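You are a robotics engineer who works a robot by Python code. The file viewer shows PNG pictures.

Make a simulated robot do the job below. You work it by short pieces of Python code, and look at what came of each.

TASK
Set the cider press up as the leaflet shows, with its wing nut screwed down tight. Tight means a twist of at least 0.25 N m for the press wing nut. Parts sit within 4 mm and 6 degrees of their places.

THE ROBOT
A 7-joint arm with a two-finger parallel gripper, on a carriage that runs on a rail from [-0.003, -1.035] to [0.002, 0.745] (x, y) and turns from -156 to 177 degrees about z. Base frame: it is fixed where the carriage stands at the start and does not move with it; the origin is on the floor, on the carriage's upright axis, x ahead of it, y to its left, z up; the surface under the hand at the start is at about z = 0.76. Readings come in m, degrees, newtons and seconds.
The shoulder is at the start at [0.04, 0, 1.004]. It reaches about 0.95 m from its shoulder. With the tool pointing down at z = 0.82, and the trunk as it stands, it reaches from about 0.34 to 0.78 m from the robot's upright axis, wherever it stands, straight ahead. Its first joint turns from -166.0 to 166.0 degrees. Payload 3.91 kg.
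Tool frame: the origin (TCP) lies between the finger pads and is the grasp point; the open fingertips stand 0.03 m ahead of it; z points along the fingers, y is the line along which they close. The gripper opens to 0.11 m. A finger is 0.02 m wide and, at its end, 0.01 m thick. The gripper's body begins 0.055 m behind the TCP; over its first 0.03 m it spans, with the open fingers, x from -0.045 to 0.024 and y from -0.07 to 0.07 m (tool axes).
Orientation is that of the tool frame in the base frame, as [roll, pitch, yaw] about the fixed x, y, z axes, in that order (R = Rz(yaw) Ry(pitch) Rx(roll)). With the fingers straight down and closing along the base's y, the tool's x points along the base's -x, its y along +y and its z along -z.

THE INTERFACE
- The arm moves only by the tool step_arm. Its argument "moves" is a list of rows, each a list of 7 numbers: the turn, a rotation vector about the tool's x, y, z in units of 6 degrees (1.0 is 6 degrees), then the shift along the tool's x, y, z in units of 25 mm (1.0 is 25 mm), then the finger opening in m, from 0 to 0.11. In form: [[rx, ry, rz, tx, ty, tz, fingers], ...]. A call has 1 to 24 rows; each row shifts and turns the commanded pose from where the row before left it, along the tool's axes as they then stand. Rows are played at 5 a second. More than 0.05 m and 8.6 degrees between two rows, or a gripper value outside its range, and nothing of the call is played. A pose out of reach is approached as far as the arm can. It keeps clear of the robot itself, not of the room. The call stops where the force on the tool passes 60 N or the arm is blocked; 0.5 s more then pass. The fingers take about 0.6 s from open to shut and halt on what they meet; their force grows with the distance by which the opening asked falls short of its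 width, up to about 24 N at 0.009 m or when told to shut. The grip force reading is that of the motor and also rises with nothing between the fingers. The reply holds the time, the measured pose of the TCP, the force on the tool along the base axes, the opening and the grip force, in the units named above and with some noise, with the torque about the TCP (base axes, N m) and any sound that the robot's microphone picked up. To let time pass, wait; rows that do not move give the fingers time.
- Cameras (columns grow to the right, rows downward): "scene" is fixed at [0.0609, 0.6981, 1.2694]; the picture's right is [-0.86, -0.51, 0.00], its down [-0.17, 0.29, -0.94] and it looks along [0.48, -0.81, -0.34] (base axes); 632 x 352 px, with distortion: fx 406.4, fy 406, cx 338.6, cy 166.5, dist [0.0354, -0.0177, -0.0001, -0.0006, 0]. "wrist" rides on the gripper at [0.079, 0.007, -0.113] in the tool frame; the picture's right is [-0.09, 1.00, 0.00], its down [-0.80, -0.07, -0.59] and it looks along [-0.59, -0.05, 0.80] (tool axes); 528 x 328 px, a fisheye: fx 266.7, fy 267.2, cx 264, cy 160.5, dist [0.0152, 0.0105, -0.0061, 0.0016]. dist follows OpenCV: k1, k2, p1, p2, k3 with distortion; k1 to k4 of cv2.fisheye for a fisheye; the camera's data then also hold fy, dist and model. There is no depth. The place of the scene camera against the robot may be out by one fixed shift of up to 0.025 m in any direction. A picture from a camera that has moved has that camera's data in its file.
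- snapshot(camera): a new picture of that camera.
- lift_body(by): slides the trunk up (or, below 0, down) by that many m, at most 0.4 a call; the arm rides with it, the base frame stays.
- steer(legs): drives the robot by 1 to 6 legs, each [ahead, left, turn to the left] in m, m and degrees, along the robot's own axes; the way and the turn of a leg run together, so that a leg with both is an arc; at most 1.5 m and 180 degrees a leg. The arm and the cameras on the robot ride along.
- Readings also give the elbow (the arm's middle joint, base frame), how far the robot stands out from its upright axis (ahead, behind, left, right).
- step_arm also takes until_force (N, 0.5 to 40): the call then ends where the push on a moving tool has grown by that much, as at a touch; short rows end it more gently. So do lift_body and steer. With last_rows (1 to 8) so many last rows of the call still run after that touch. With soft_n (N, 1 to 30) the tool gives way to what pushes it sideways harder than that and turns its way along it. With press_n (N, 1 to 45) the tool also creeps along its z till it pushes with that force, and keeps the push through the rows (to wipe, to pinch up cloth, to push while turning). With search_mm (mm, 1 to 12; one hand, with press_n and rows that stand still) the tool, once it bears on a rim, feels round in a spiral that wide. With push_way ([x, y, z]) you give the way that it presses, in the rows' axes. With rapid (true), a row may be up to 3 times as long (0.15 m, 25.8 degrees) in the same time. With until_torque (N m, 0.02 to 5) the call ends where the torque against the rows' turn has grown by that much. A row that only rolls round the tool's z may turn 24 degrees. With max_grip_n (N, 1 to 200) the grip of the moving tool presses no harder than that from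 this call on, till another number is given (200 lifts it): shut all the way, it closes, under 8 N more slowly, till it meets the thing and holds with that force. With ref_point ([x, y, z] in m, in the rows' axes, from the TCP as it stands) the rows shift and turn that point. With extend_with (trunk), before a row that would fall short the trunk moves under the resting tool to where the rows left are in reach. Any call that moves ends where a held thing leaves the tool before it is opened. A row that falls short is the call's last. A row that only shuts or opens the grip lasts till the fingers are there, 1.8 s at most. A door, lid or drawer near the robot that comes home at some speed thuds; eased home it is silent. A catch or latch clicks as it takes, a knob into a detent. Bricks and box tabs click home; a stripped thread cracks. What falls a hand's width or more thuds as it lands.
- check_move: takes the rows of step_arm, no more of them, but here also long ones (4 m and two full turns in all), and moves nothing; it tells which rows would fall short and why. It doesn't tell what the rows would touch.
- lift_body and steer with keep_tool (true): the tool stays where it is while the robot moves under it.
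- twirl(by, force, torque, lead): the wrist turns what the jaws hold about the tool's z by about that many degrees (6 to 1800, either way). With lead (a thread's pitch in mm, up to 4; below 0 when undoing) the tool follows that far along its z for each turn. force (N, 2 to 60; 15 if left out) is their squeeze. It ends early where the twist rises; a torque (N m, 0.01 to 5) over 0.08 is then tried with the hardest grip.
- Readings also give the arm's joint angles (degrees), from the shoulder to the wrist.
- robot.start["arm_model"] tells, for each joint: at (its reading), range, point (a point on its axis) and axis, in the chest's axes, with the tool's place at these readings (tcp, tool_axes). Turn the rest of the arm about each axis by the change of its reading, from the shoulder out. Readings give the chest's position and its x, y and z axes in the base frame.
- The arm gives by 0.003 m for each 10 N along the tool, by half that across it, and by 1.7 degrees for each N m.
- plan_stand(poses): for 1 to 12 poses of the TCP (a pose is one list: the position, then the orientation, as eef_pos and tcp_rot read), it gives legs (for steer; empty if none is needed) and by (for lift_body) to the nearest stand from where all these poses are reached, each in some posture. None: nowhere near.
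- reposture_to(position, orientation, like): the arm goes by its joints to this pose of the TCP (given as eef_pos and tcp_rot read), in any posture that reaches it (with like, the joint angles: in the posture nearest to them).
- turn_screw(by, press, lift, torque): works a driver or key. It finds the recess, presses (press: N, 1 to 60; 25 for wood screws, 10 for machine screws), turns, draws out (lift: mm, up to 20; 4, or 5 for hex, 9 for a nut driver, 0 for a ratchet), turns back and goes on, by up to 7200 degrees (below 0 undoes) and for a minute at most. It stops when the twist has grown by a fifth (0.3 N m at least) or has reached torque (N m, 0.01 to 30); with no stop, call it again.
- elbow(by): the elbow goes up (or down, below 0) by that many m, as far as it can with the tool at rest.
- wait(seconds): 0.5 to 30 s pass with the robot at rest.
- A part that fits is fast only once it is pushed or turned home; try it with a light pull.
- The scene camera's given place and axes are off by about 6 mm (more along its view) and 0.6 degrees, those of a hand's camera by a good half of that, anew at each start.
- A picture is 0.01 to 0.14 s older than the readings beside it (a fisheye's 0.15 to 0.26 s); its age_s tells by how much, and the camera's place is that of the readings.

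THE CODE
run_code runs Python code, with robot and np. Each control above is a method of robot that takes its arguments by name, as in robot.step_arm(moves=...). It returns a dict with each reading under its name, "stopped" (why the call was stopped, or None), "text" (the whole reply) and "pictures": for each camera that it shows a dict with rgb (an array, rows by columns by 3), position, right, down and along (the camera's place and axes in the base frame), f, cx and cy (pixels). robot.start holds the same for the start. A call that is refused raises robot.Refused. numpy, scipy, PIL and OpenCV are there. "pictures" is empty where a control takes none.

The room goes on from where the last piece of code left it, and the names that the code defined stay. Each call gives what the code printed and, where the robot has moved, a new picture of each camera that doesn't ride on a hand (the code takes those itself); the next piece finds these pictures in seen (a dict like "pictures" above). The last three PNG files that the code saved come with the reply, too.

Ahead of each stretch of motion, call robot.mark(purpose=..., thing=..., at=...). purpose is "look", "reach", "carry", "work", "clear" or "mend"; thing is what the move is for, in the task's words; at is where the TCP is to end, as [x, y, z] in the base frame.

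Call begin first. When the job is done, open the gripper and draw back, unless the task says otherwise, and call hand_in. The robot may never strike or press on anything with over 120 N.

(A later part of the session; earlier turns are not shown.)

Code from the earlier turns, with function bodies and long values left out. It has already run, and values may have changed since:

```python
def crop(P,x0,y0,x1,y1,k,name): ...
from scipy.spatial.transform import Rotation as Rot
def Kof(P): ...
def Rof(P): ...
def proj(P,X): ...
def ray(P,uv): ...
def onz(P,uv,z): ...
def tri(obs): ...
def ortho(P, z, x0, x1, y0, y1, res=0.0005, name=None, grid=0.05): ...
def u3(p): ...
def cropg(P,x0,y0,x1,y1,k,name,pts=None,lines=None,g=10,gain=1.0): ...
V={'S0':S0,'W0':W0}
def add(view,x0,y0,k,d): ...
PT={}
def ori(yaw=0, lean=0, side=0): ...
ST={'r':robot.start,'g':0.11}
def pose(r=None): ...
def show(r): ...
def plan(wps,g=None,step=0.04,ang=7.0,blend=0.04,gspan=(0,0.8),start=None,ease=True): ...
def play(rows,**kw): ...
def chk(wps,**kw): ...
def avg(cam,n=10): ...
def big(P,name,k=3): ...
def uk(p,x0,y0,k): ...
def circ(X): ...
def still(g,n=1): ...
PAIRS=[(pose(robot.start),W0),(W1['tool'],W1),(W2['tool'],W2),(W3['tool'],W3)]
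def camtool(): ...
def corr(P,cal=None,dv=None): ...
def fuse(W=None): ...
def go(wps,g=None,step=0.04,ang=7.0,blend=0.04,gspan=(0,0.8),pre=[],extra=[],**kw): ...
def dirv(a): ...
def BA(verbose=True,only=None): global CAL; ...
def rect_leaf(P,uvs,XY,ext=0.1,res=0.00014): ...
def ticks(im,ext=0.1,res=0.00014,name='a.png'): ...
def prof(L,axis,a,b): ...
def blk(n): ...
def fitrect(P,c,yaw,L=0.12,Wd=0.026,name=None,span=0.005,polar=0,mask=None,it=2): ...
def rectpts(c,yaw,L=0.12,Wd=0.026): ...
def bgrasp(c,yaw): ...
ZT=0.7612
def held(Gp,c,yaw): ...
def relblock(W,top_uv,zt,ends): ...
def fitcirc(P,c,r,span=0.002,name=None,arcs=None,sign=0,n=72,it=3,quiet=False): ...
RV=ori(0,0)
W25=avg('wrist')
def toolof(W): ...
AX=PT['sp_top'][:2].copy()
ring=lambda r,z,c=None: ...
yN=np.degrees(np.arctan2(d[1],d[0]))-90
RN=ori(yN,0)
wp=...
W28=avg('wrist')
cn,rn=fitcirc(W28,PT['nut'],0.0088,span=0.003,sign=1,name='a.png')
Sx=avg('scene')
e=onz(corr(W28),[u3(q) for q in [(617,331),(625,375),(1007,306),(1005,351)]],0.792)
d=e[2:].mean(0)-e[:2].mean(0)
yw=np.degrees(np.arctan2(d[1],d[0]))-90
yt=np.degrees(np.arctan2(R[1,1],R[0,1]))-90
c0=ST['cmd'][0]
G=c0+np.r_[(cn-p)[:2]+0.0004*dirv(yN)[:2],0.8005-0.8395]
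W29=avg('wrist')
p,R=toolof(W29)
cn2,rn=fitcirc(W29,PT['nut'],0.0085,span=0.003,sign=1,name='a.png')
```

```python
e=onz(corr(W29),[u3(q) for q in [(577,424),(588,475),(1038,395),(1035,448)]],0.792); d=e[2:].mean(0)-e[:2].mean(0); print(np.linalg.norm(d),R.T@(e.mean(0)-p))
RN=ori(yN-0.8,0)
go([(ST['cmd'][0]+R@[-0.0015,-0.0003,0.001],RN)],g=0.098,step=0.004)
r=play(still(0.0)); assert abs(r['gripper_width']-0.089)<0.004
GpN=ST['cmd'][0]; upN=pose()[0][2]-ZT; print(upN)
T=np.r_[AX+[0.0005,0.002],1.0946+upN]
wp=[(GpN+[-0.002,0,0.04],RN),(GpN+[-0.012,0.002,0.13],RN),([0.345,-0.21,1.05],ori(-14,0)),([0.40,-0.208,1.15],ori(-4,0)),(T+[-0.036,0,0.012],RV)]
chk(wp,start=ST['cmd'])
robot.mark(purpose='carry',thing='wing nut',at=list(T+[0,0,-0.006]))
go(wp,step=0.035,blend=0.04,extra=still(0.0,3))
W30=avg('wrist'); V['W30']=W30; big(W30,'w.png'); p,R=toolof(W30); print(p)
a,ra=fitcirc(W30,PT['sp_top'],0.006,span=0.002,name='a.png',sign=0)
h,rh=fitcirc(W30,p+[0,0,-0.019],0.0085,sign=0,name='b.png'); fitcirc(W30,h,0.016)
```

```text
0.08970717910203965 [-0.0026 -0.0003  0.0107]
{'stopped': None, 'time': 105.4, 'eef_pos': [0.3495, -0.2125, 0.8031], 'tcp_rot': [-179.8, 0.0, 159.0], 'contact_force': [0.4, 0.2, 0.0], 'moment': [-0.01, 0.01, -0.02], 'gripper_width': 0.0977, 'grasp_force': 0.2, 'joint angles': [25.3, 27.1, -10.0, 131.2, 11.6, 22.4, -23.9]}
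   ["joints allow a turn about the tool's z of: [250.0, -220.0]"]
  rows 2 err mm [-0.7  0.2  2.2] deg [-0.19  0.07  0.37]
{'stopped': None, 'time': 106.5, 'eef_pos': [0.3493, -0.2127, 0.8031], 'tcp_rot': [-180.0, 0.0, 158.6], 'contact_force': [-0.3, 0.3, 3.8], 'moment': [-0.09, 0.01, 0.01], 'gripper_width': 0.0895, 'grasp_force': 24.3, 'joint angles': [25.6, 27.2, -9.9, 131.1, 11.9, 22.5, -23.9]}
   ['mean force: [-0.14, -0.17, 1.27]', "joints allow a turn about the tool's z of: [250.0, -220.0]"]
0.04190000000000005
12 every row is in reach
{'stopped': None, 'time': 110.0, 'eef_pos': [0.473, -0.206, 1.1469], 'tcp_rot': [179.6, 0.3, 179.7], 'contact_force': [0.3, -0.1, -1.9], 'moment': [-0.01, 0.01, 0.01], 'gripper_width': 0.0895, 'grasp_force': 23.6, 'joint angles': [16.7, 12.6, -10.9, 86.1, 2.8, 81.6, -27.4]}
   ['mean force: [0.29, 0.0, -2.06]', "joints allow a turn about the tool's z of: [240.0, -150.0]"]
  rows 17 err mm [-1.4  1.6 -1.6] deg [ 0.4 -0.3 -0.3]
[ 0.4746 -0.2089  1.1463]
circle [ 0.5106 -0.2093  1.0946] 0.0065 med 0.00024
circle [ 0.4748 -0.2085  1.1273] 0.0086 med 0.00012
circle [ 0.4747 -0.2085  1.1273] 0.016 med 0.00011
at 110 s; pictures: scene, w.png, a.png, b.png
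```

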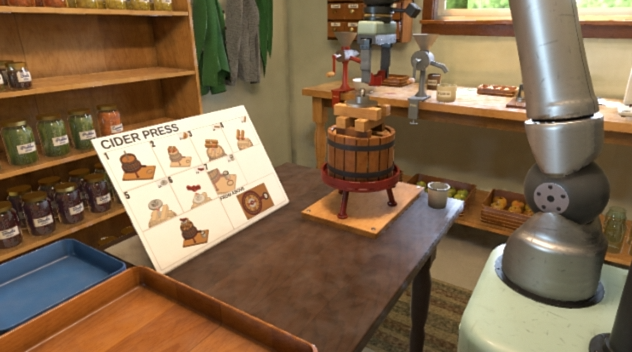

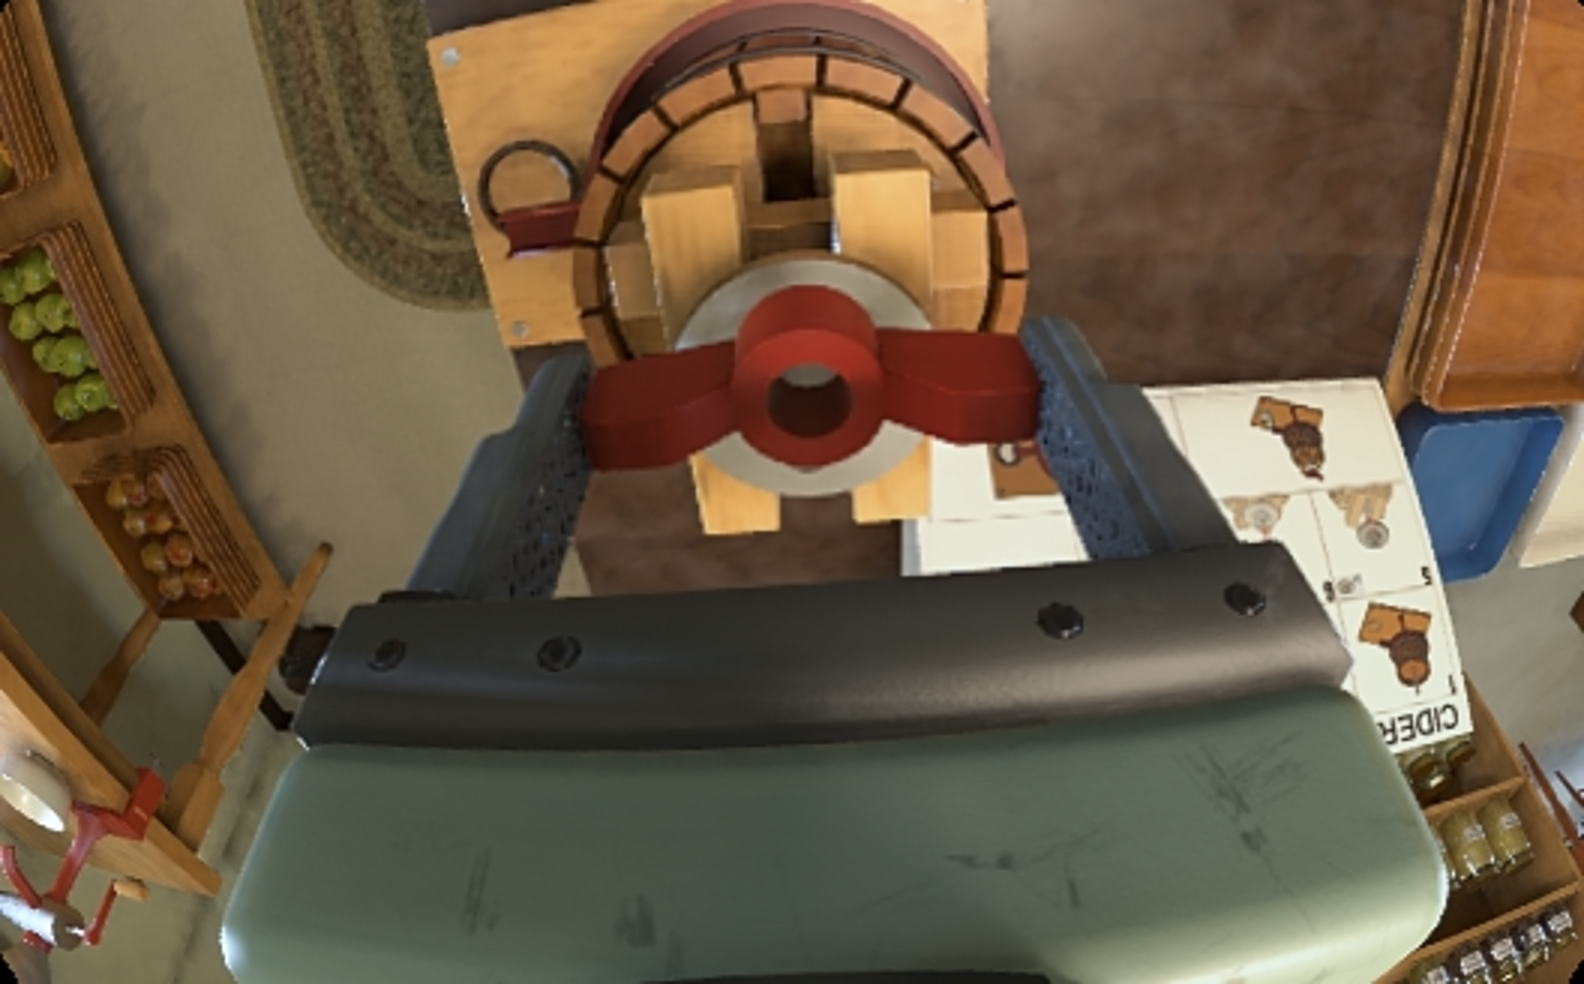

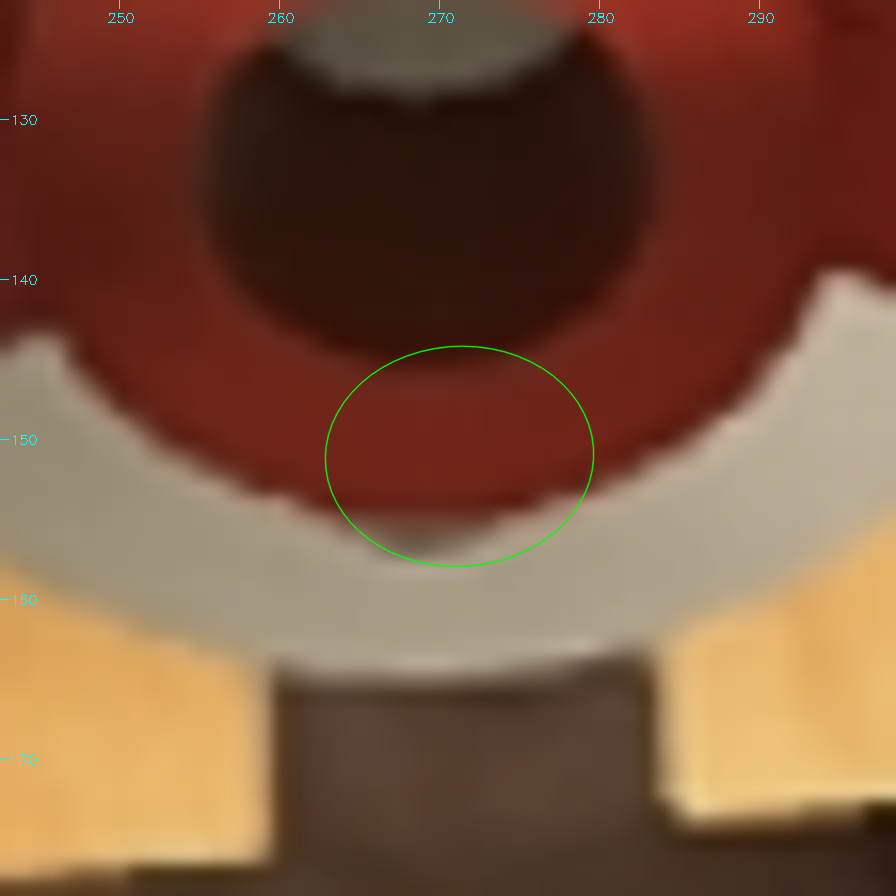

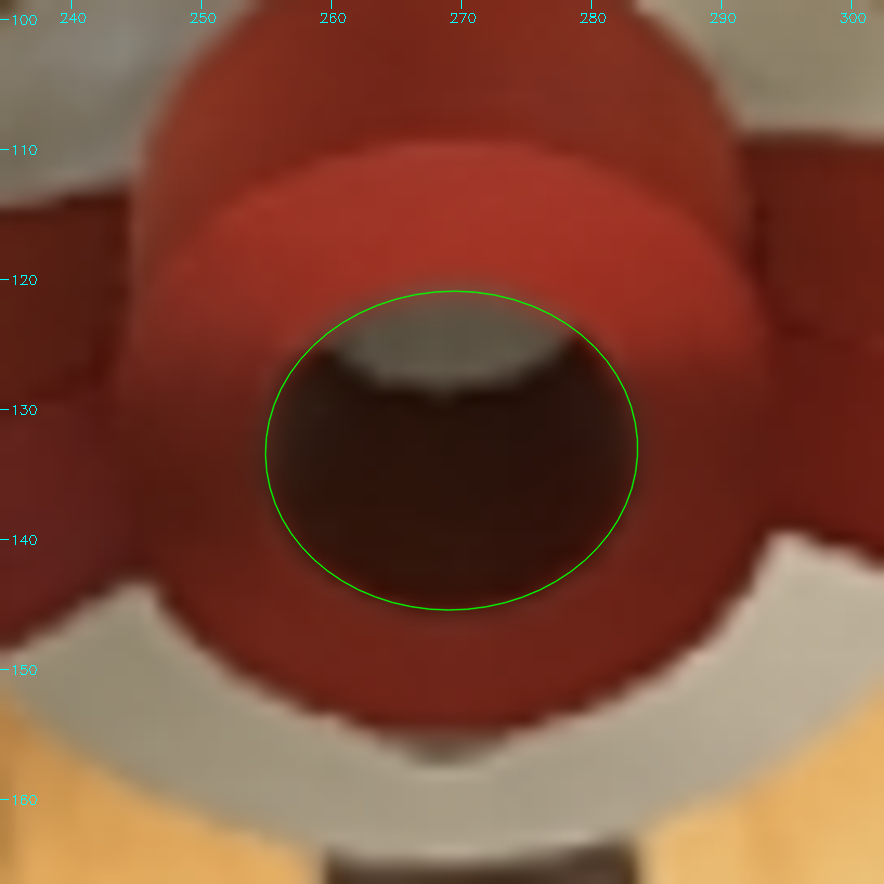

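```python
Wc=corr(W30)
print(onz(Wc,(268.7,157.5),1.0946)-[0.006,0,0])
for z in (1.058,1.06): fitcirc(W30,np.r_[AX,z],0.04,span=0.003,arcs=[(-50,50),(110,250)])
print(circ(onz(Wc,[u3(q) for q in [(736,77),(821,72),(903,93),(966,143),(1003,206),(1014,274),(664,116),(612,176),(587,242),(591,311)]],0.9885)))
print(np.degrees(Rot.from_matrix(R@RV.T).as_rotvec()),np.degrees(Rot.from_matrix(ST['cmd'][1]@RV.T).as_rotvec()),ST['cmd'][0])
# nut's tilt in the hand: top circle against bottom edge
fitcirc(W30,h-[0,0,0.021],0.016,arcs=[(120,240)]); print(onz(Wc,(268.7,128.4),h[2]-0.021),onz(Wc,u3((806,285)),h[2]-0.021))
print('on table',cn2,onz(corr(W29),(268.3,129.8),cn2[2]-0.021),onz(corr(W29),u3((805,290)),cn2[2]-0.021))
print('blocks',onz(Wc,[u3(q) for q in [(641,197),(731,185),(833,174),(928,168),(705,533),(781,529),(857,523),(930,517)]],1.0535)[:,:2]-AX)
Sx=avg('scene'); cropg(Sx,330,45,410,125,14,'b.png',gain=1.3)
```

```text
[ 0.5105 -0.2117  1.0946]
circle [ 0.5117 -0.2103  1.058 ] 0.0405 med 0.00018
circle [ 0.5105 -0.2103  1.06  ] 0.0401 med 0.0002
(array([ 0.5092, -0.2111]), np.float64(0.08031755538300603), array([ 0.7, -0.5,  0.3, -0.2, -0.2,  0.2, -0.2, -0.4,  0.3, -0.1]))
[ 0.331  -0.1169 -0.3111] [ 0.1397 -0.1054 -0.1046] [ 0.4739 -0.2071  1.1479]
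circle [ 0.4738 -0.2082  1.1063] 0.0155 med 9e-05
[ 0.4834 -0.2091  1.1063] [ 0.4586 -0.2071  1.1063]
on table [ 0.3516 -0.2144  0.7823] [ 0.3595 -0.2179  0.7613] [ 0.3368 -0.2074  0.7613]
blocks [[-0.0601 -0.0402]
 [-0.0603 -0.0156]
 [-0.0606  0.0117]
 [-0.0604  0.0372]
 [ 0.0586 -0.0412]
 [ 0.0595 -0.0148]
 [ 0.0595  0.0114]
 [ 0.0596  0.0367]]
at 110 s; pictures: b.png
```

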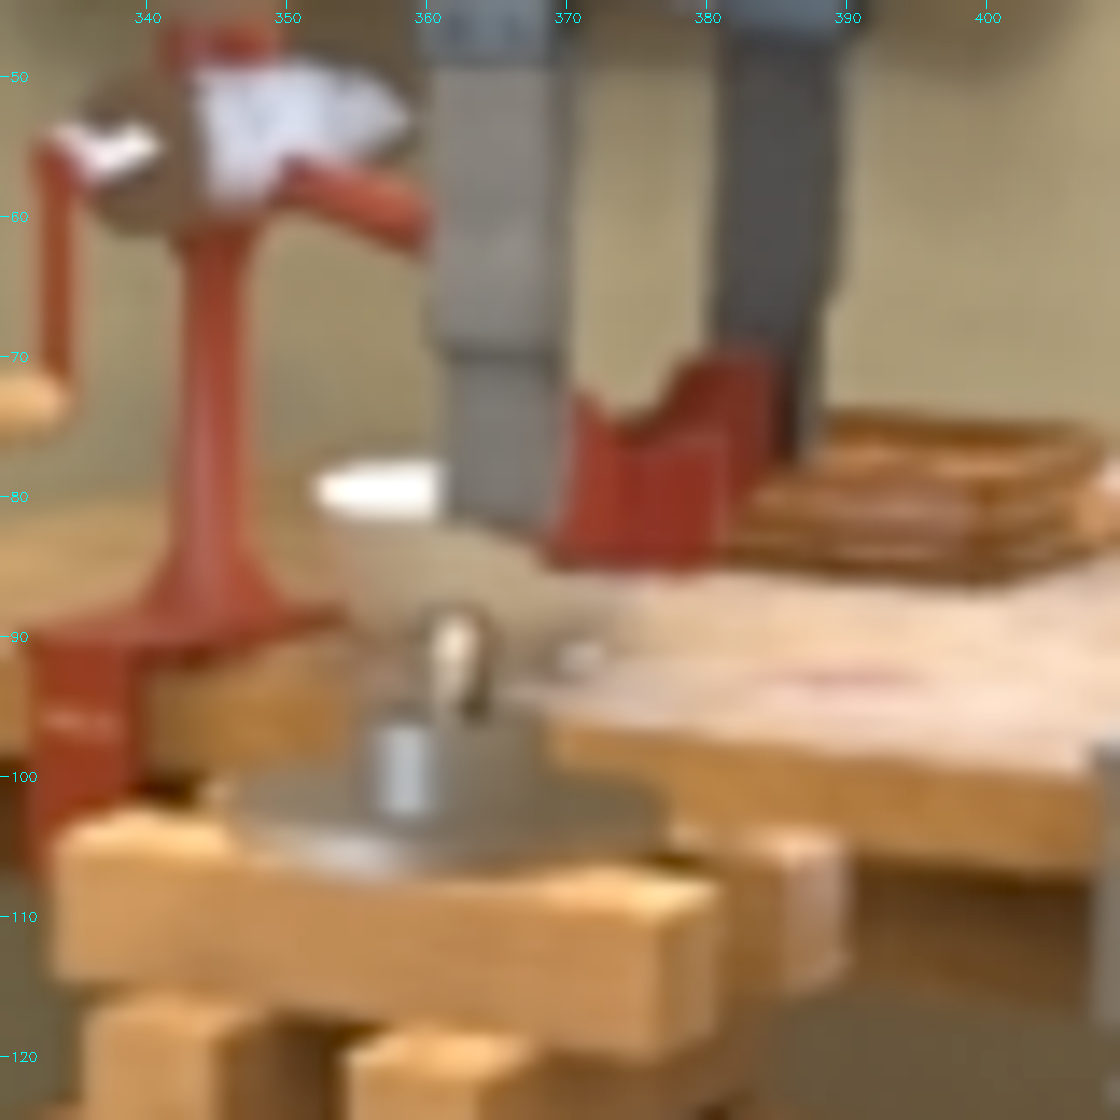

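```python
c0=ST['cmd'][0]; ST['cmd']=(c0,Rot.from_rotvec(np.radians([0.3,-0.17,-0.25])).as_matrix()@RV)
T=c0+[0.0353,-0.0026,0]
go([(T+[-0.005,0,-0.001],RV),(T+[0,0,-0.006],RV)],step=0.015,blend=0.004)
ST['cmd']=(T+[0,0,-0.006],RV)
r=go([(T+[0,0,-0.030],RV)],step=0.003,until_force=3.5)
W31=avg('wrist'); big(W31,'w.png'); print(toolof(W31)[0])
Sx=avg('scene'); cropg(Sx,330,45,410,125,12,'b.png',gain=1.3); cropg(W31,230,90,310,170,12,'a.png',gain=1.5)
```

```text
{'stopped': None, 'time': 111.2, 'eef_pos': [0.5092, -0.2096, 1.1424], 'tcp_rot': [180.0, -0.1, -179.8], 'contact_force': [0.1, -0.3, -1.8], 'moment': [-0.06, -0.01, -0.02], 'gripper_width': 0.0895, 'grasp_force': 24.2, 'joint angles': [16.4, 18.2, -10.4, 79.1, 3.2, 83.3, -26.8]}
   ["joints allow a turn about the tool's z of: [210.0, -150.0]"]
  rows 4 err mm [-0.   0.1  0.5] deg [-0.   0.1  0.2]
{'stopped': "stopped in row 5: the force on the tool changed by as much as was asked; the commanded pose now lies on the row's line, as far along as the tool got", 'time': 112.6, 'eef_pos': [0.5085, -0.2086, 1.1359], 'tcp_rot': [179.9, -0.1, -179.7], 'contact_force': [-0.9, 2.2, -5.0], 'moment': [0.09, -0.03, 0.01], 'gripper_width': 0.0895, 'grasp_force': 23.9, 'joint angles': [16.3, 18.2, -10.3, 80.3, 3.3, 82.1, -26.8]}
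   ["joints allow a turn about the tool's z of: [210.0, -150.0]", "stopped in row 5: the force on the tool changed by as much as was asked; the commanded pose now lies on the row's line, as far along as the tool got"]
  rows 9 err mm [-0.7  1.1 18. ] deg [0.1 0.1 0.3]
[ 0.5112 -0.2097  1.135 ]
at 113 s; pictures: scene, w.png, b.png, a.png
```

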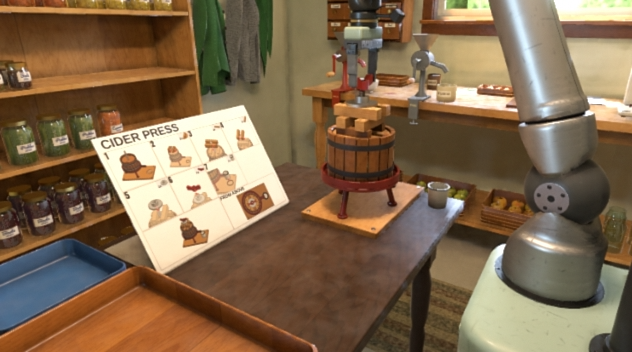

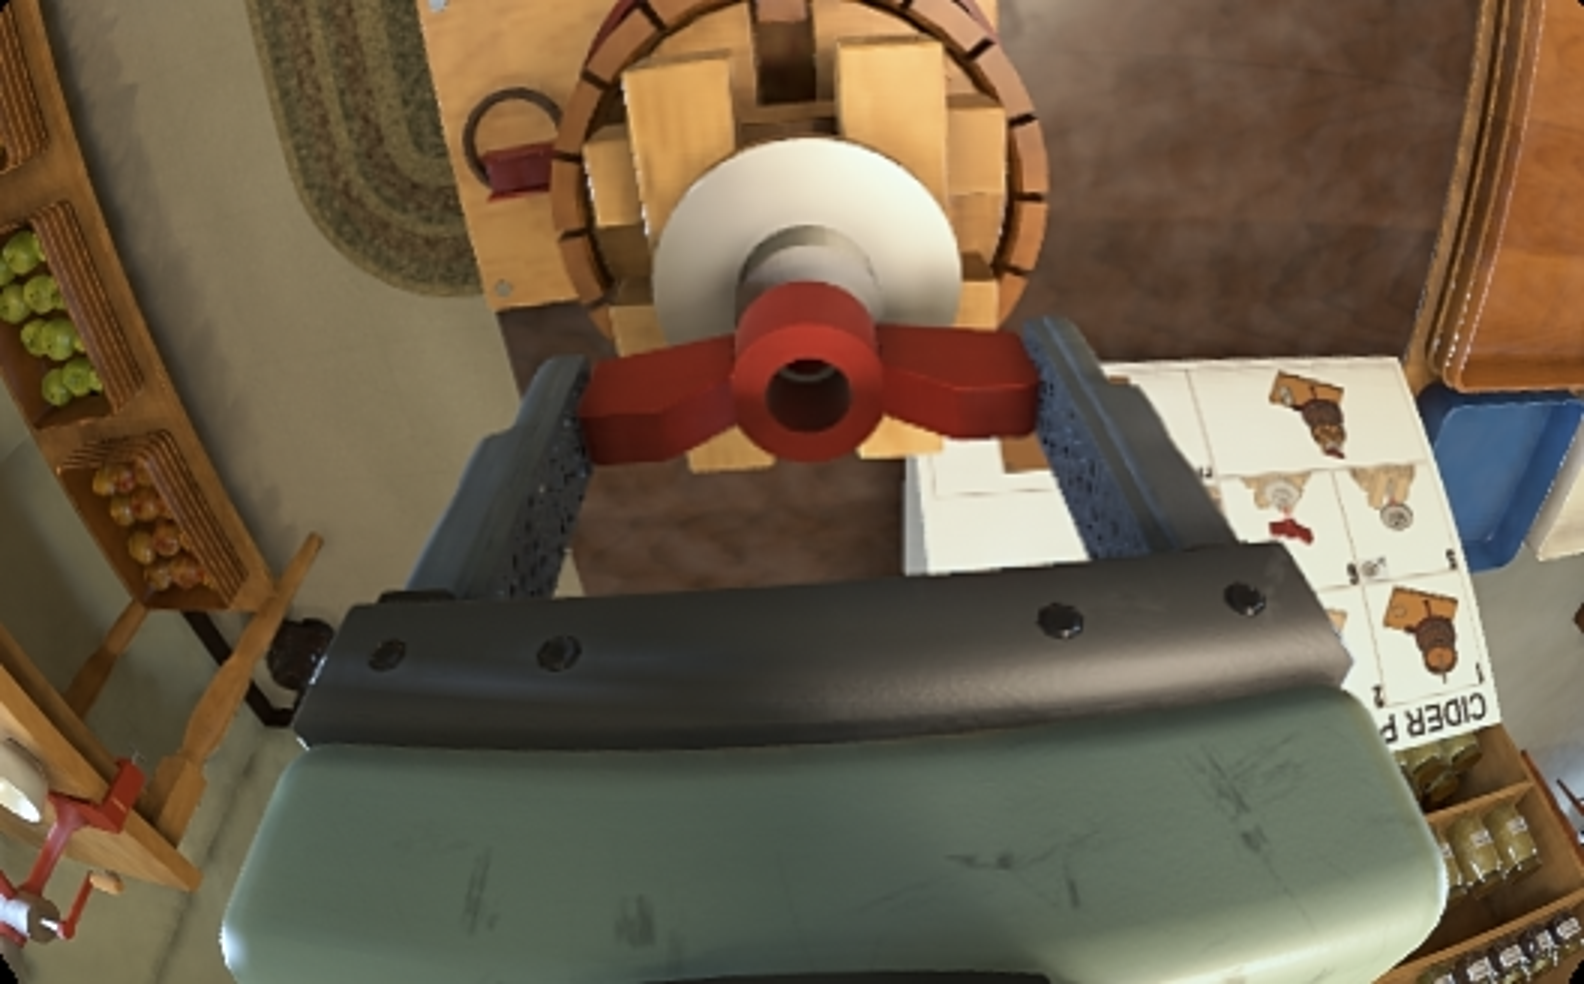

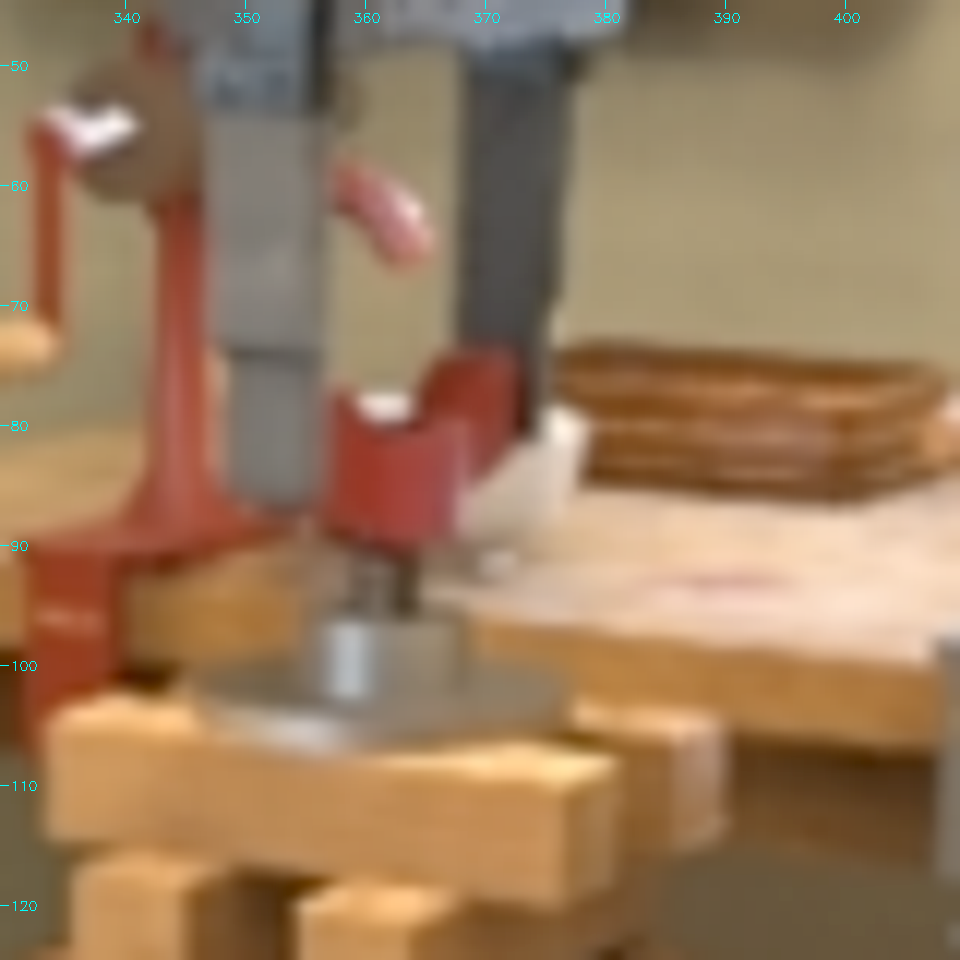

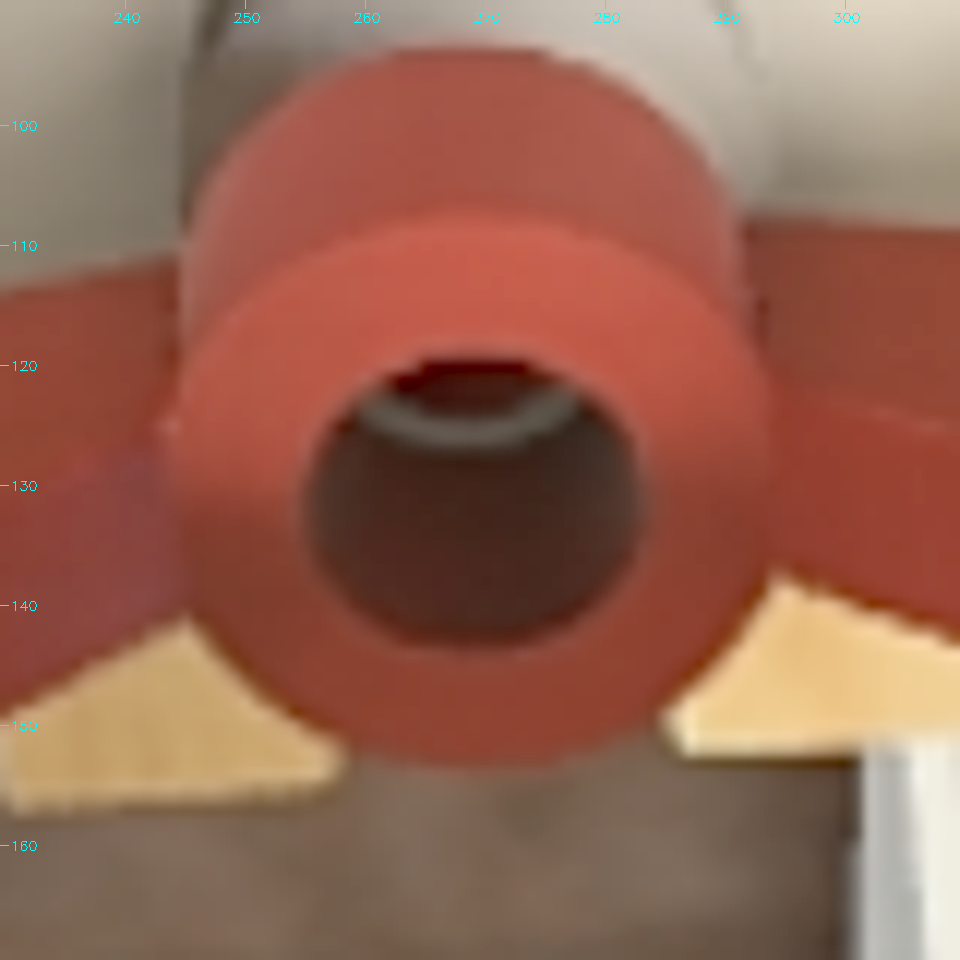

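```python
def roll(degs,g): return [[0,0,d/6,0,0,0,g] for d in degs]
robot.mark(purpose='work',thing='wing nut',at=[0.51,-0.209,1.116])
rows=[[0,0,1,0.0001/0.025,0.0003/0.025,0.0008/0.025,0.0]]+roll([21]*8+[6],0.0)+still(0.0,2)
r=play(rows,press_n=2,until_torque=0.3)
W32=avg('wrist'); big(W32,'w.png'); print(toolof(W32)[0])
Sx=avg('scene'); cropg(Sx,330,45,410,125,12,'b.png',gain=1.3); cropg(W32,230,90,310,170,12,'a.png',gain=1.5)
```

```text
{'stopped': None, 'time': 115.3, 'eef_pos': [0.5098, -0.2076, 1.1322], 'tcp_rot': [179.7, -0.1, -0.1], 'contact_force': [0.0, 3.7, 2.4], 'moment': [0.03, 0.06, 0.04], 'gripper_width': 0.0895, 'grasp_force': 24.1, 'joint angles': [-4.1, 20.9, -38.4, 81.1, 12.9, 82.1, 145.8]}
   ['mean force: [0.3, 3.75, 0.79]', "joints allow a turn about the tool's z of: [30.0, -330.0]"]
[ 0.509  -0.2102  1.1319]
at 115 s; pictures: scene, w.png, b.png, a.png
```

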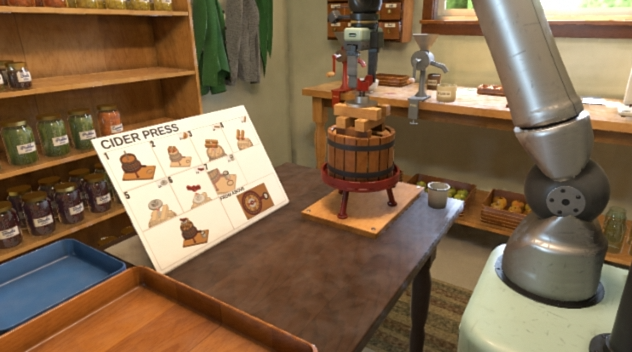

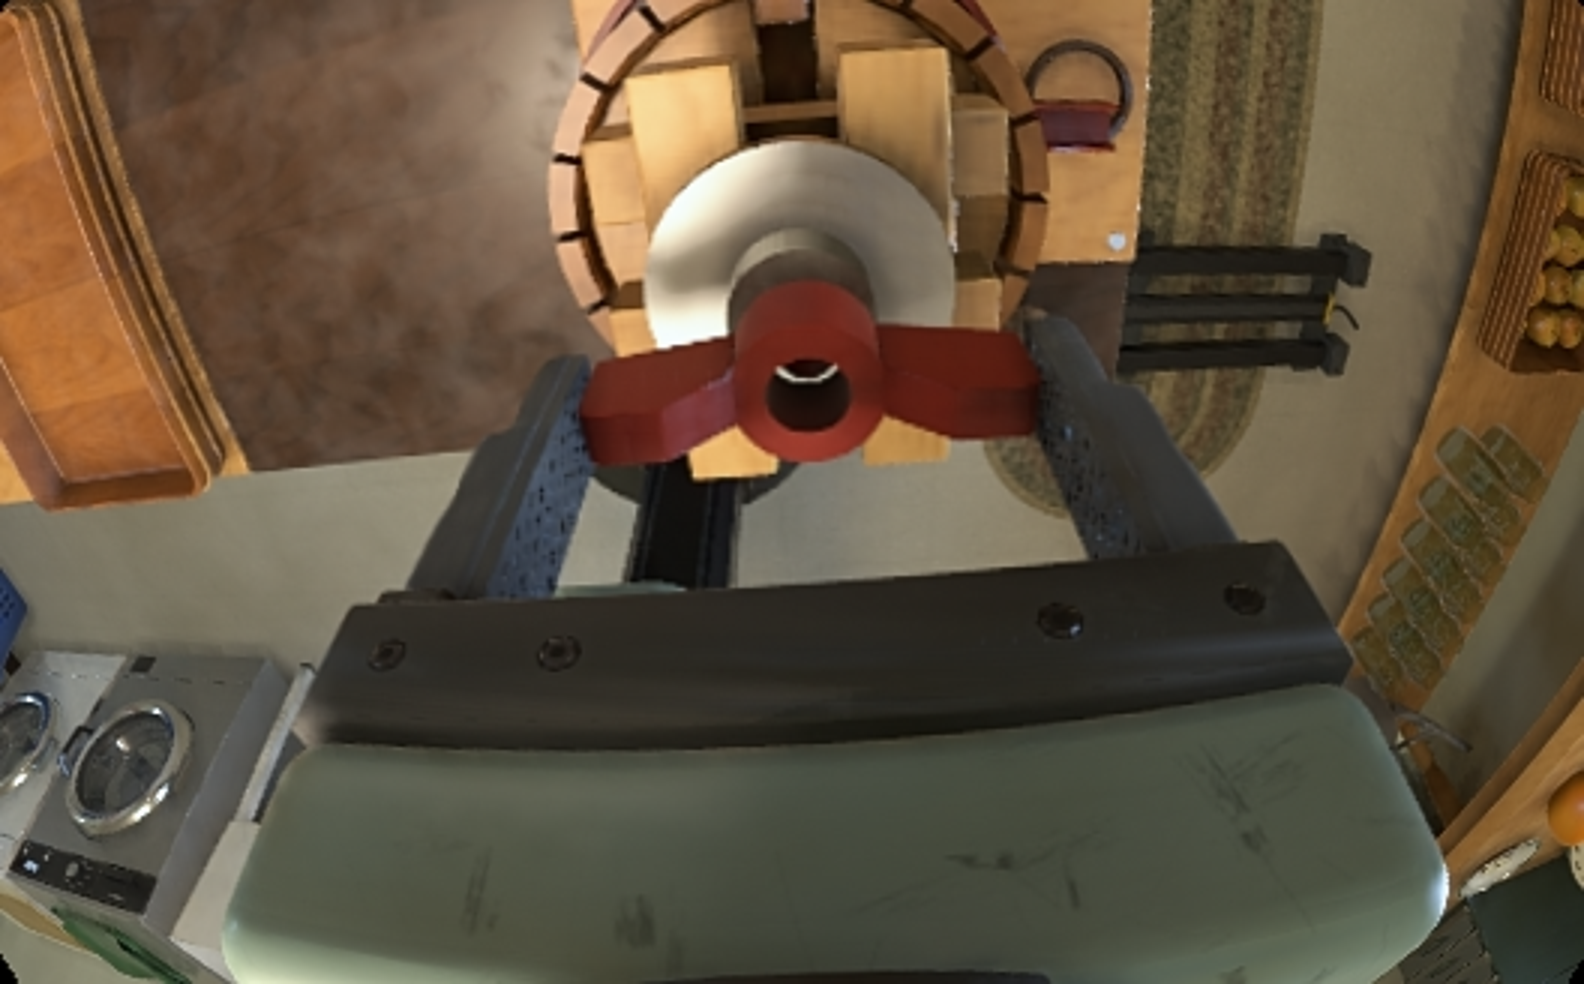

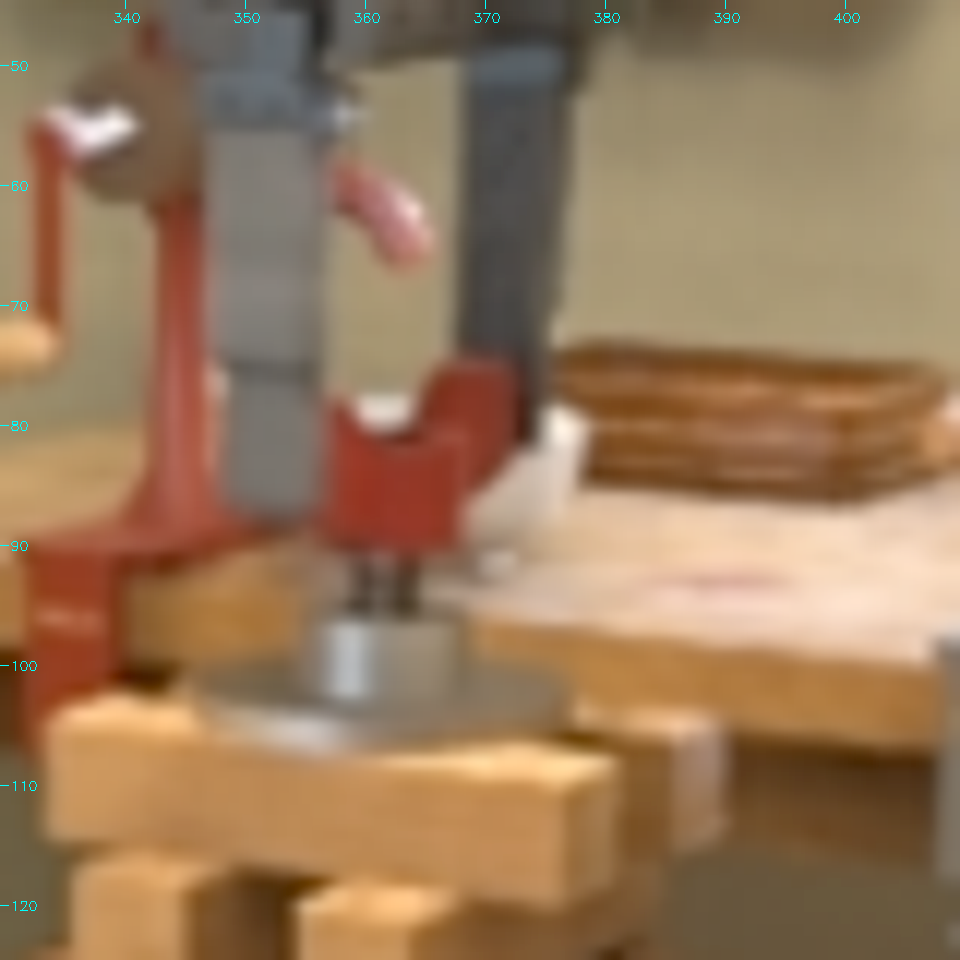

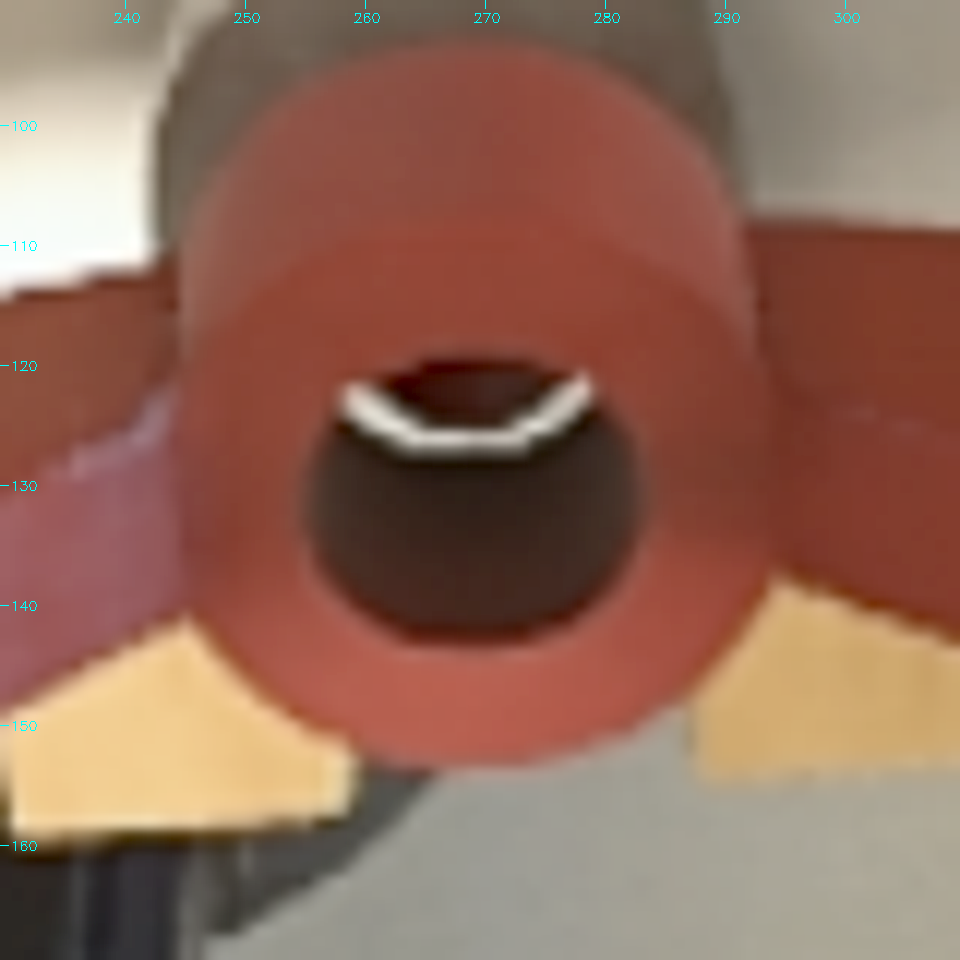

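```python
import re
def meanF(r):
    m=re.search(r'mean force: \[([^\]]*)\]',r['text']); return np.array([float(x) for x in m.group(1).split(',')]) if m else np.array(r['contact_force'])
def split(a):
    n=int(np.ceil((abs(a)-16)/23.5)); s=np.sign(a); return [8*s]+[(a-16*s)/n]*n+[8*s]
def back(a=180,shift=(0,0,0)):
    R=pose()[1]; rows=still(0.104)+roll(split(-a),0.104); rows[1][3:6]=[float(v) for v in R.T@np.array(shift)/0.025]
    return play(rows)
def turn(a=180,tq=0.15):
    r=play(still(0.0)); assert abs(r['gripper_width']-0.0893)<0.002
    F=meanF(r)
    return F,play(roll(split(a),0.0),press_n=1.5,until_torque=tq)
back(180,(0,0.0004,0))
Wx=avg('wrist'); big(Wx,'w.png',2)
F,r=turn(120)
Sx=avg('scene'); cropg(Sx,330,45,410,125,12,'b.png',gain=1.3)
Wx=avg('wrist'); big(Wx,'a.png',2)
```

```text
{'stopped': None, 'time': 118.4, 'eef_pos': [0.5085, -0.2103, 1.1319], 'tcp_rot': [179.9, 0.0, -179.7], 'contact_force': [-0.4, 0.1, 0.2], 'moment': [-0.01, -0.02, 0.0], 'gripper_width': 0.1035, 'grasp_force': 0.1, 'joint angles': [17.2, 18.0, -9.2, 81.0, 2.9, 81.4, -26.7]}
   ["joints allow a turn about the tool's z of: [210.0, -150.0]"]
{'stopped': None, 'time': 119.4, 'eef_pos': [0.508, -0.2094, 1.1309], 'tcp_rot': [179.8, 0.0, -179.8], 'contact_force': [-1.6, 2.1, 0.1], 'moment': [0.36, -0.12, 0.07], 'gripper_width': 0.0895, 'grasp_force': 24.4, 'joint angles': [17.1, 18.0, -9.2, 81.0, 3.0, 81.4, -26.5]}
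   ['mean force: [-1.05, 1.17, 0.0]', "joints allow a turn about the tool's z of: [210.0, -150.0]"]
{'stopped': None, 'time': 121.3, 'eef_pos': [0.5091, -0.2071, 1.1299], 'tcp_rot': [179.8, -0.1, 60.3], 'contact_force': [0.8, 5.0, 0.7], 'moment': [0.1, -0.26, 0.06], 'gripper_width': 0.0895, 'grasp_force': 24.1, 'joint angles': [3.9, 19.3, -27.1, 81.4, 8.9, 81.2, 88.8]}
   ["joints allow a turn about the tool's z of: [90.0, -270.0]"]
at 121 s; pictures: scene, w.png, b.png, a.png
```

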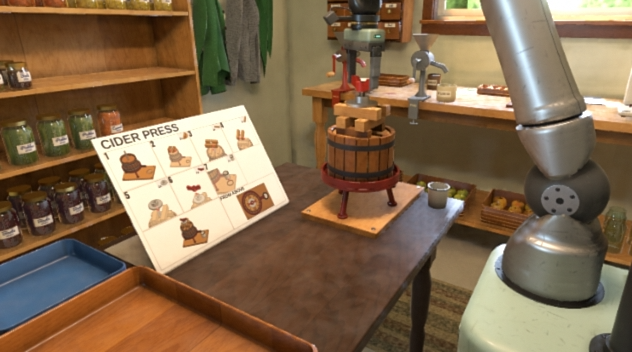

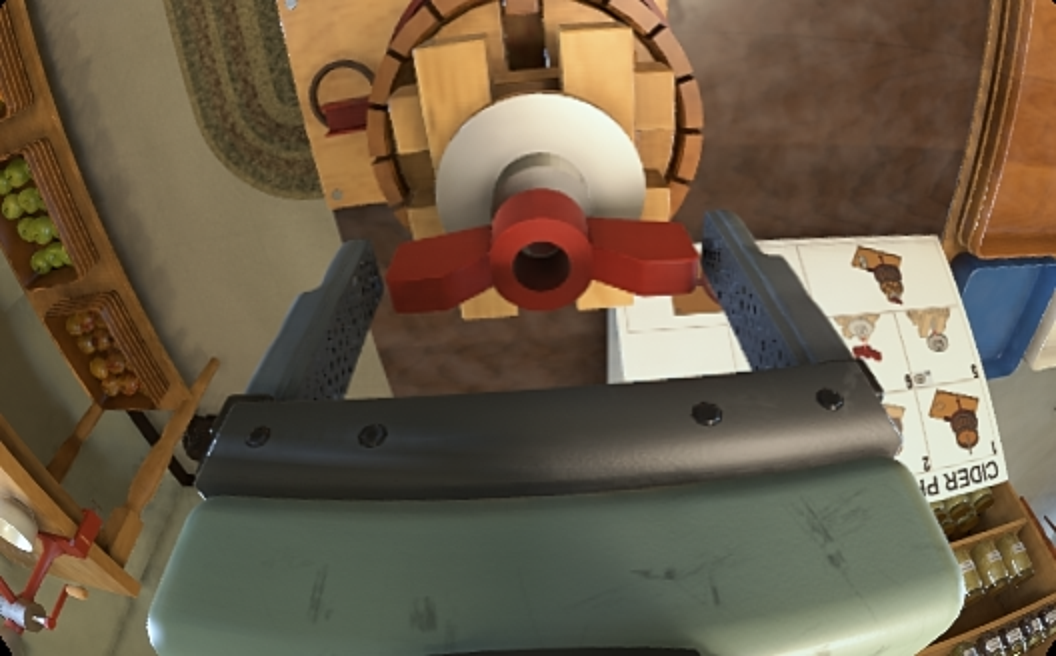

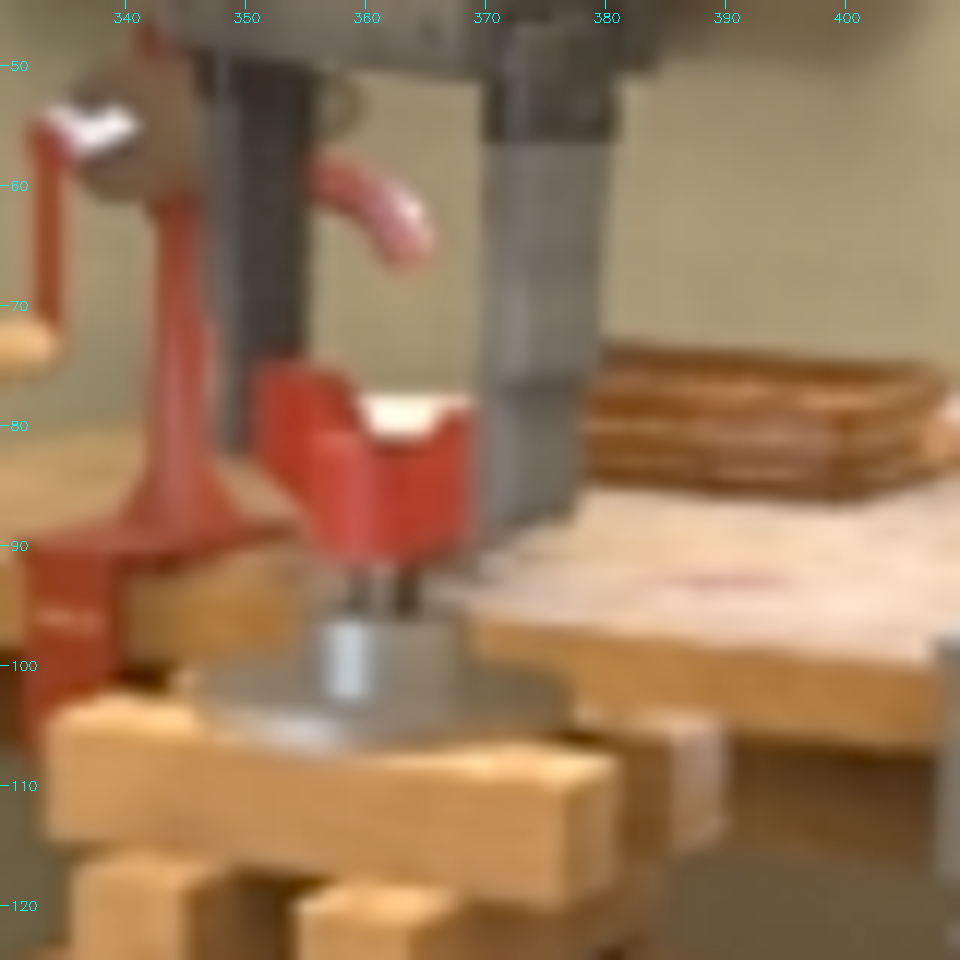

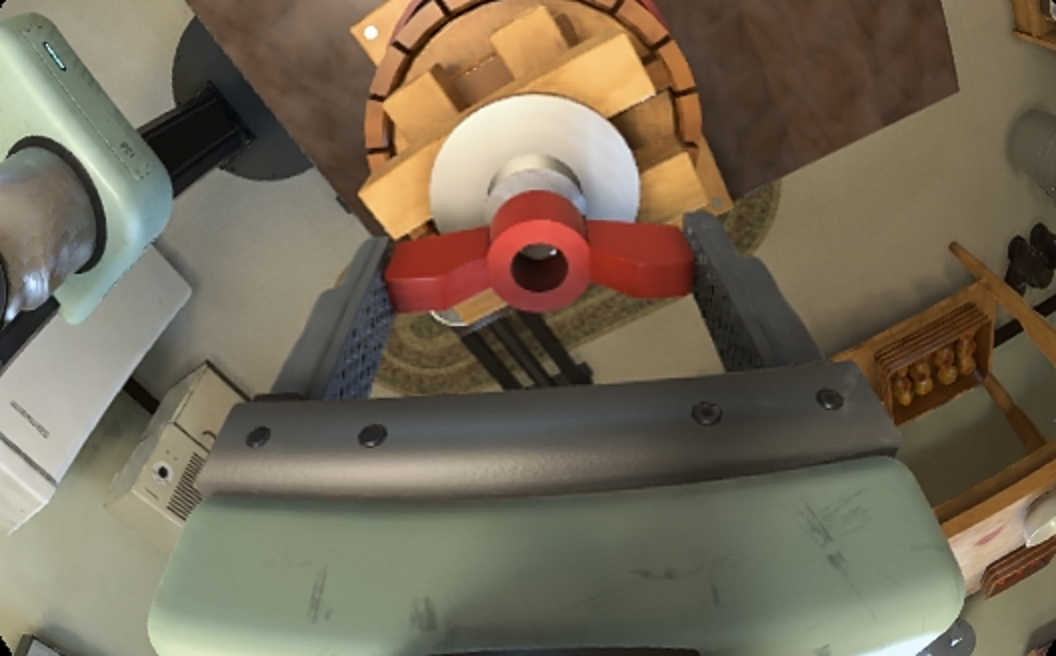

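```python
sh=np.array([0,0.0006,0])
for i in range(3):
    rb=back(180,sh)
    if rb['stopped']: break
    F,r=turn(180)
    if r['stopped']: break
    sh=np.clip((F+np.array(r['contact_force']))/2*0.00012,-0.0006,0.0006)*[1,1,0]
Sx=avg('scene'); cropg(Sx,330,45,410,125,12,'b.png',gain=1.3)
Wx=avg('wrist'); big(Wx,'a.png',2)
```

```text
{'stopped': None, 'time': 124.5, 'eef_pos': [0.509, -0.2103, 1.1284], 'tcp_rot': [-180.0, -0.1, -119.7], 'contact_force': [-0.3, -0.1, 0.0], 'moment': [-0.03, 0.01, -0.03], 'gripper_width': 0.1033, 'grasp_force': 0.0, 'joint angles': [24.0, 17.9, -0.1, 81.2, -0.1, 80.9, -84.3]}
   ["joints allow a turn about the tool's z of: [270.0, -90.0]"]
{'stopped': None, 'time': 125.4, 'eef_pos': [0.5085, -0.2099, 1.1284], 'tcp_rot': [179.9, -0.1, -119.7], 'contact_force': [0.5, 1.1, -1.0], 'moment': [-0.01, 0.0, -0.02], 'gripper_width': 0.0895, 'grasp_force': 24.0, 'joint angles': [23.9, 17.8, -0.1, 81.3, -0.1, 80.9, -84.3]}
   ['mean force: [-0.26, 0.32, -0.23]', "joints allow a turn about the tool's z of: [270.0, -90.0]"]
{'stopped': None, 'time': 127.8, 'eef_pos': [0.5103, -0.2086, 1.1286], 'tcp_rot': [179.9, -0.2, 60.1], 'contact_force': [0.2, 3.4, 2.5], 'moment': [0.07, -0.25, 0.04], 'gripper_width': 0.0895, 'grasp_force': 24.2, 'joint angles': [4.2, 19.3, -26.6, 81.7, 8.8, 80.9, 89.0]}
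   ["joints allow a turn about the tool's z of: [90.0, -270.0]"]
{'stopped': None, 'time': 130.7, 'eef_pos': [0.5098, -0.2087, 1.127], 'tcp_rot': [179.9, -0.2, -119.9], 'contact_force': [-0.6, -0.2, 0.4], 'moment': [0.01, 0.0, -0.04], 'gripper_width': 0.1034, 'grasp_force': 0.0, 'joint angles': [24.4, 18.0, 0.6, 81.6, -0.3, 80.6, -83.9]}
   ["joints allow a turn about the tool's z of: [270.0, -90.0]"]
{'stopped': None, 'time': 131.3, 'eef_pos': [0.5094, -0.2082, 1.1268], 'tcp_rot': [179.8, -0.2, -119.8], 'contact_force': [0.7, 0.0, -0.2], 'moment': [0.01, 0.0, -0.02], 'gripper_width': 0.0896, 'grasp_force': 24.1, 'joint angles': [24.4, 18.0, 0.6, 81.6, -0.3, 80.6, -83.9]}
   ['mean force: [-0.41, 0.04, 0.17]', "joints allow a turn about the tool's z of: [270.0, -90.0]"]
{'stopped': None, 'time': 133.8, 'eef_pos': [0.5099, -0.2085, 1.1245], 'tcp_rot': [179.8, -0.2, 60.1], 'contact_force': [-1.8, 1.8, 1.3], 'moment': [0.14, -0.12, 0.03], 'gripper_width': 0.0896, 'grasp_force': 23.8, 'joint angles': [4.5, 19.3, -26.1, 82.2, 8.6, 80.4, 89.3]}
   ["joints allow a turn about the tool's z of: [90.0, -270.0]"]
{'stopped': None, 'time': 136.4, 'eef_pos': [0.5097, -0.209, 1.1241], 'tcp_rot': [180.0, -0.2, -119.7], 'contact_force': [-0.1, 0.2, 0.0], 'moment': [0.02, -0.01, 0.04], 'gripper_width': 0.1038, 'grasp_force': 0.1, 'joint angles': [24.7, 17.9, 1.0, 82.1, -0.5, 80.1, -83.9]}
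   ["joints allow a turn about the tool's z of: [270.0, -90.0]"]
{'stopped': None, 'time': 137.4, 'eef_pos': [0.5097, -0.209, 1.124], 'tcp_rot': [180.0, -0.2, -119.7], 'contact_force': [-0.2, 0.7, -0.5], 'moment': [-0.03, 0.0, -0.03], 'gripper_width': 0.0896, 'grasp_force': 24.0, 'joint angles': [24.6, 17.9, 1.0, 82.1, -0.5, 80.1, -83.9]}
   ['mean force: [-0.08, 0.22, -0.05]', "joints allow a turn about the tool's z of: [270.0, -90.0]"]
{'stopped': None, 'time': 139.9, 'eef_pos': [0.5097, -0.2083, 1.1219], 'tcp_rot': [-180.0, -0.1, 60.1], 'contact_force': [-3.4, 1.8, 1.9], 'moment': [0.1, -0.31, 0.03], 'gripper_width': 0.0896, 'grasp_force': 23.7, 'joint angles': [4.8, 19.3, -25.7, 82.4, 8.5, 80.1, 89.2]}
   ["joints allow a turn about the tool's z of: [90.0, -270.0]"]
at 140 s; pictures: scene, b.png, a.png
```

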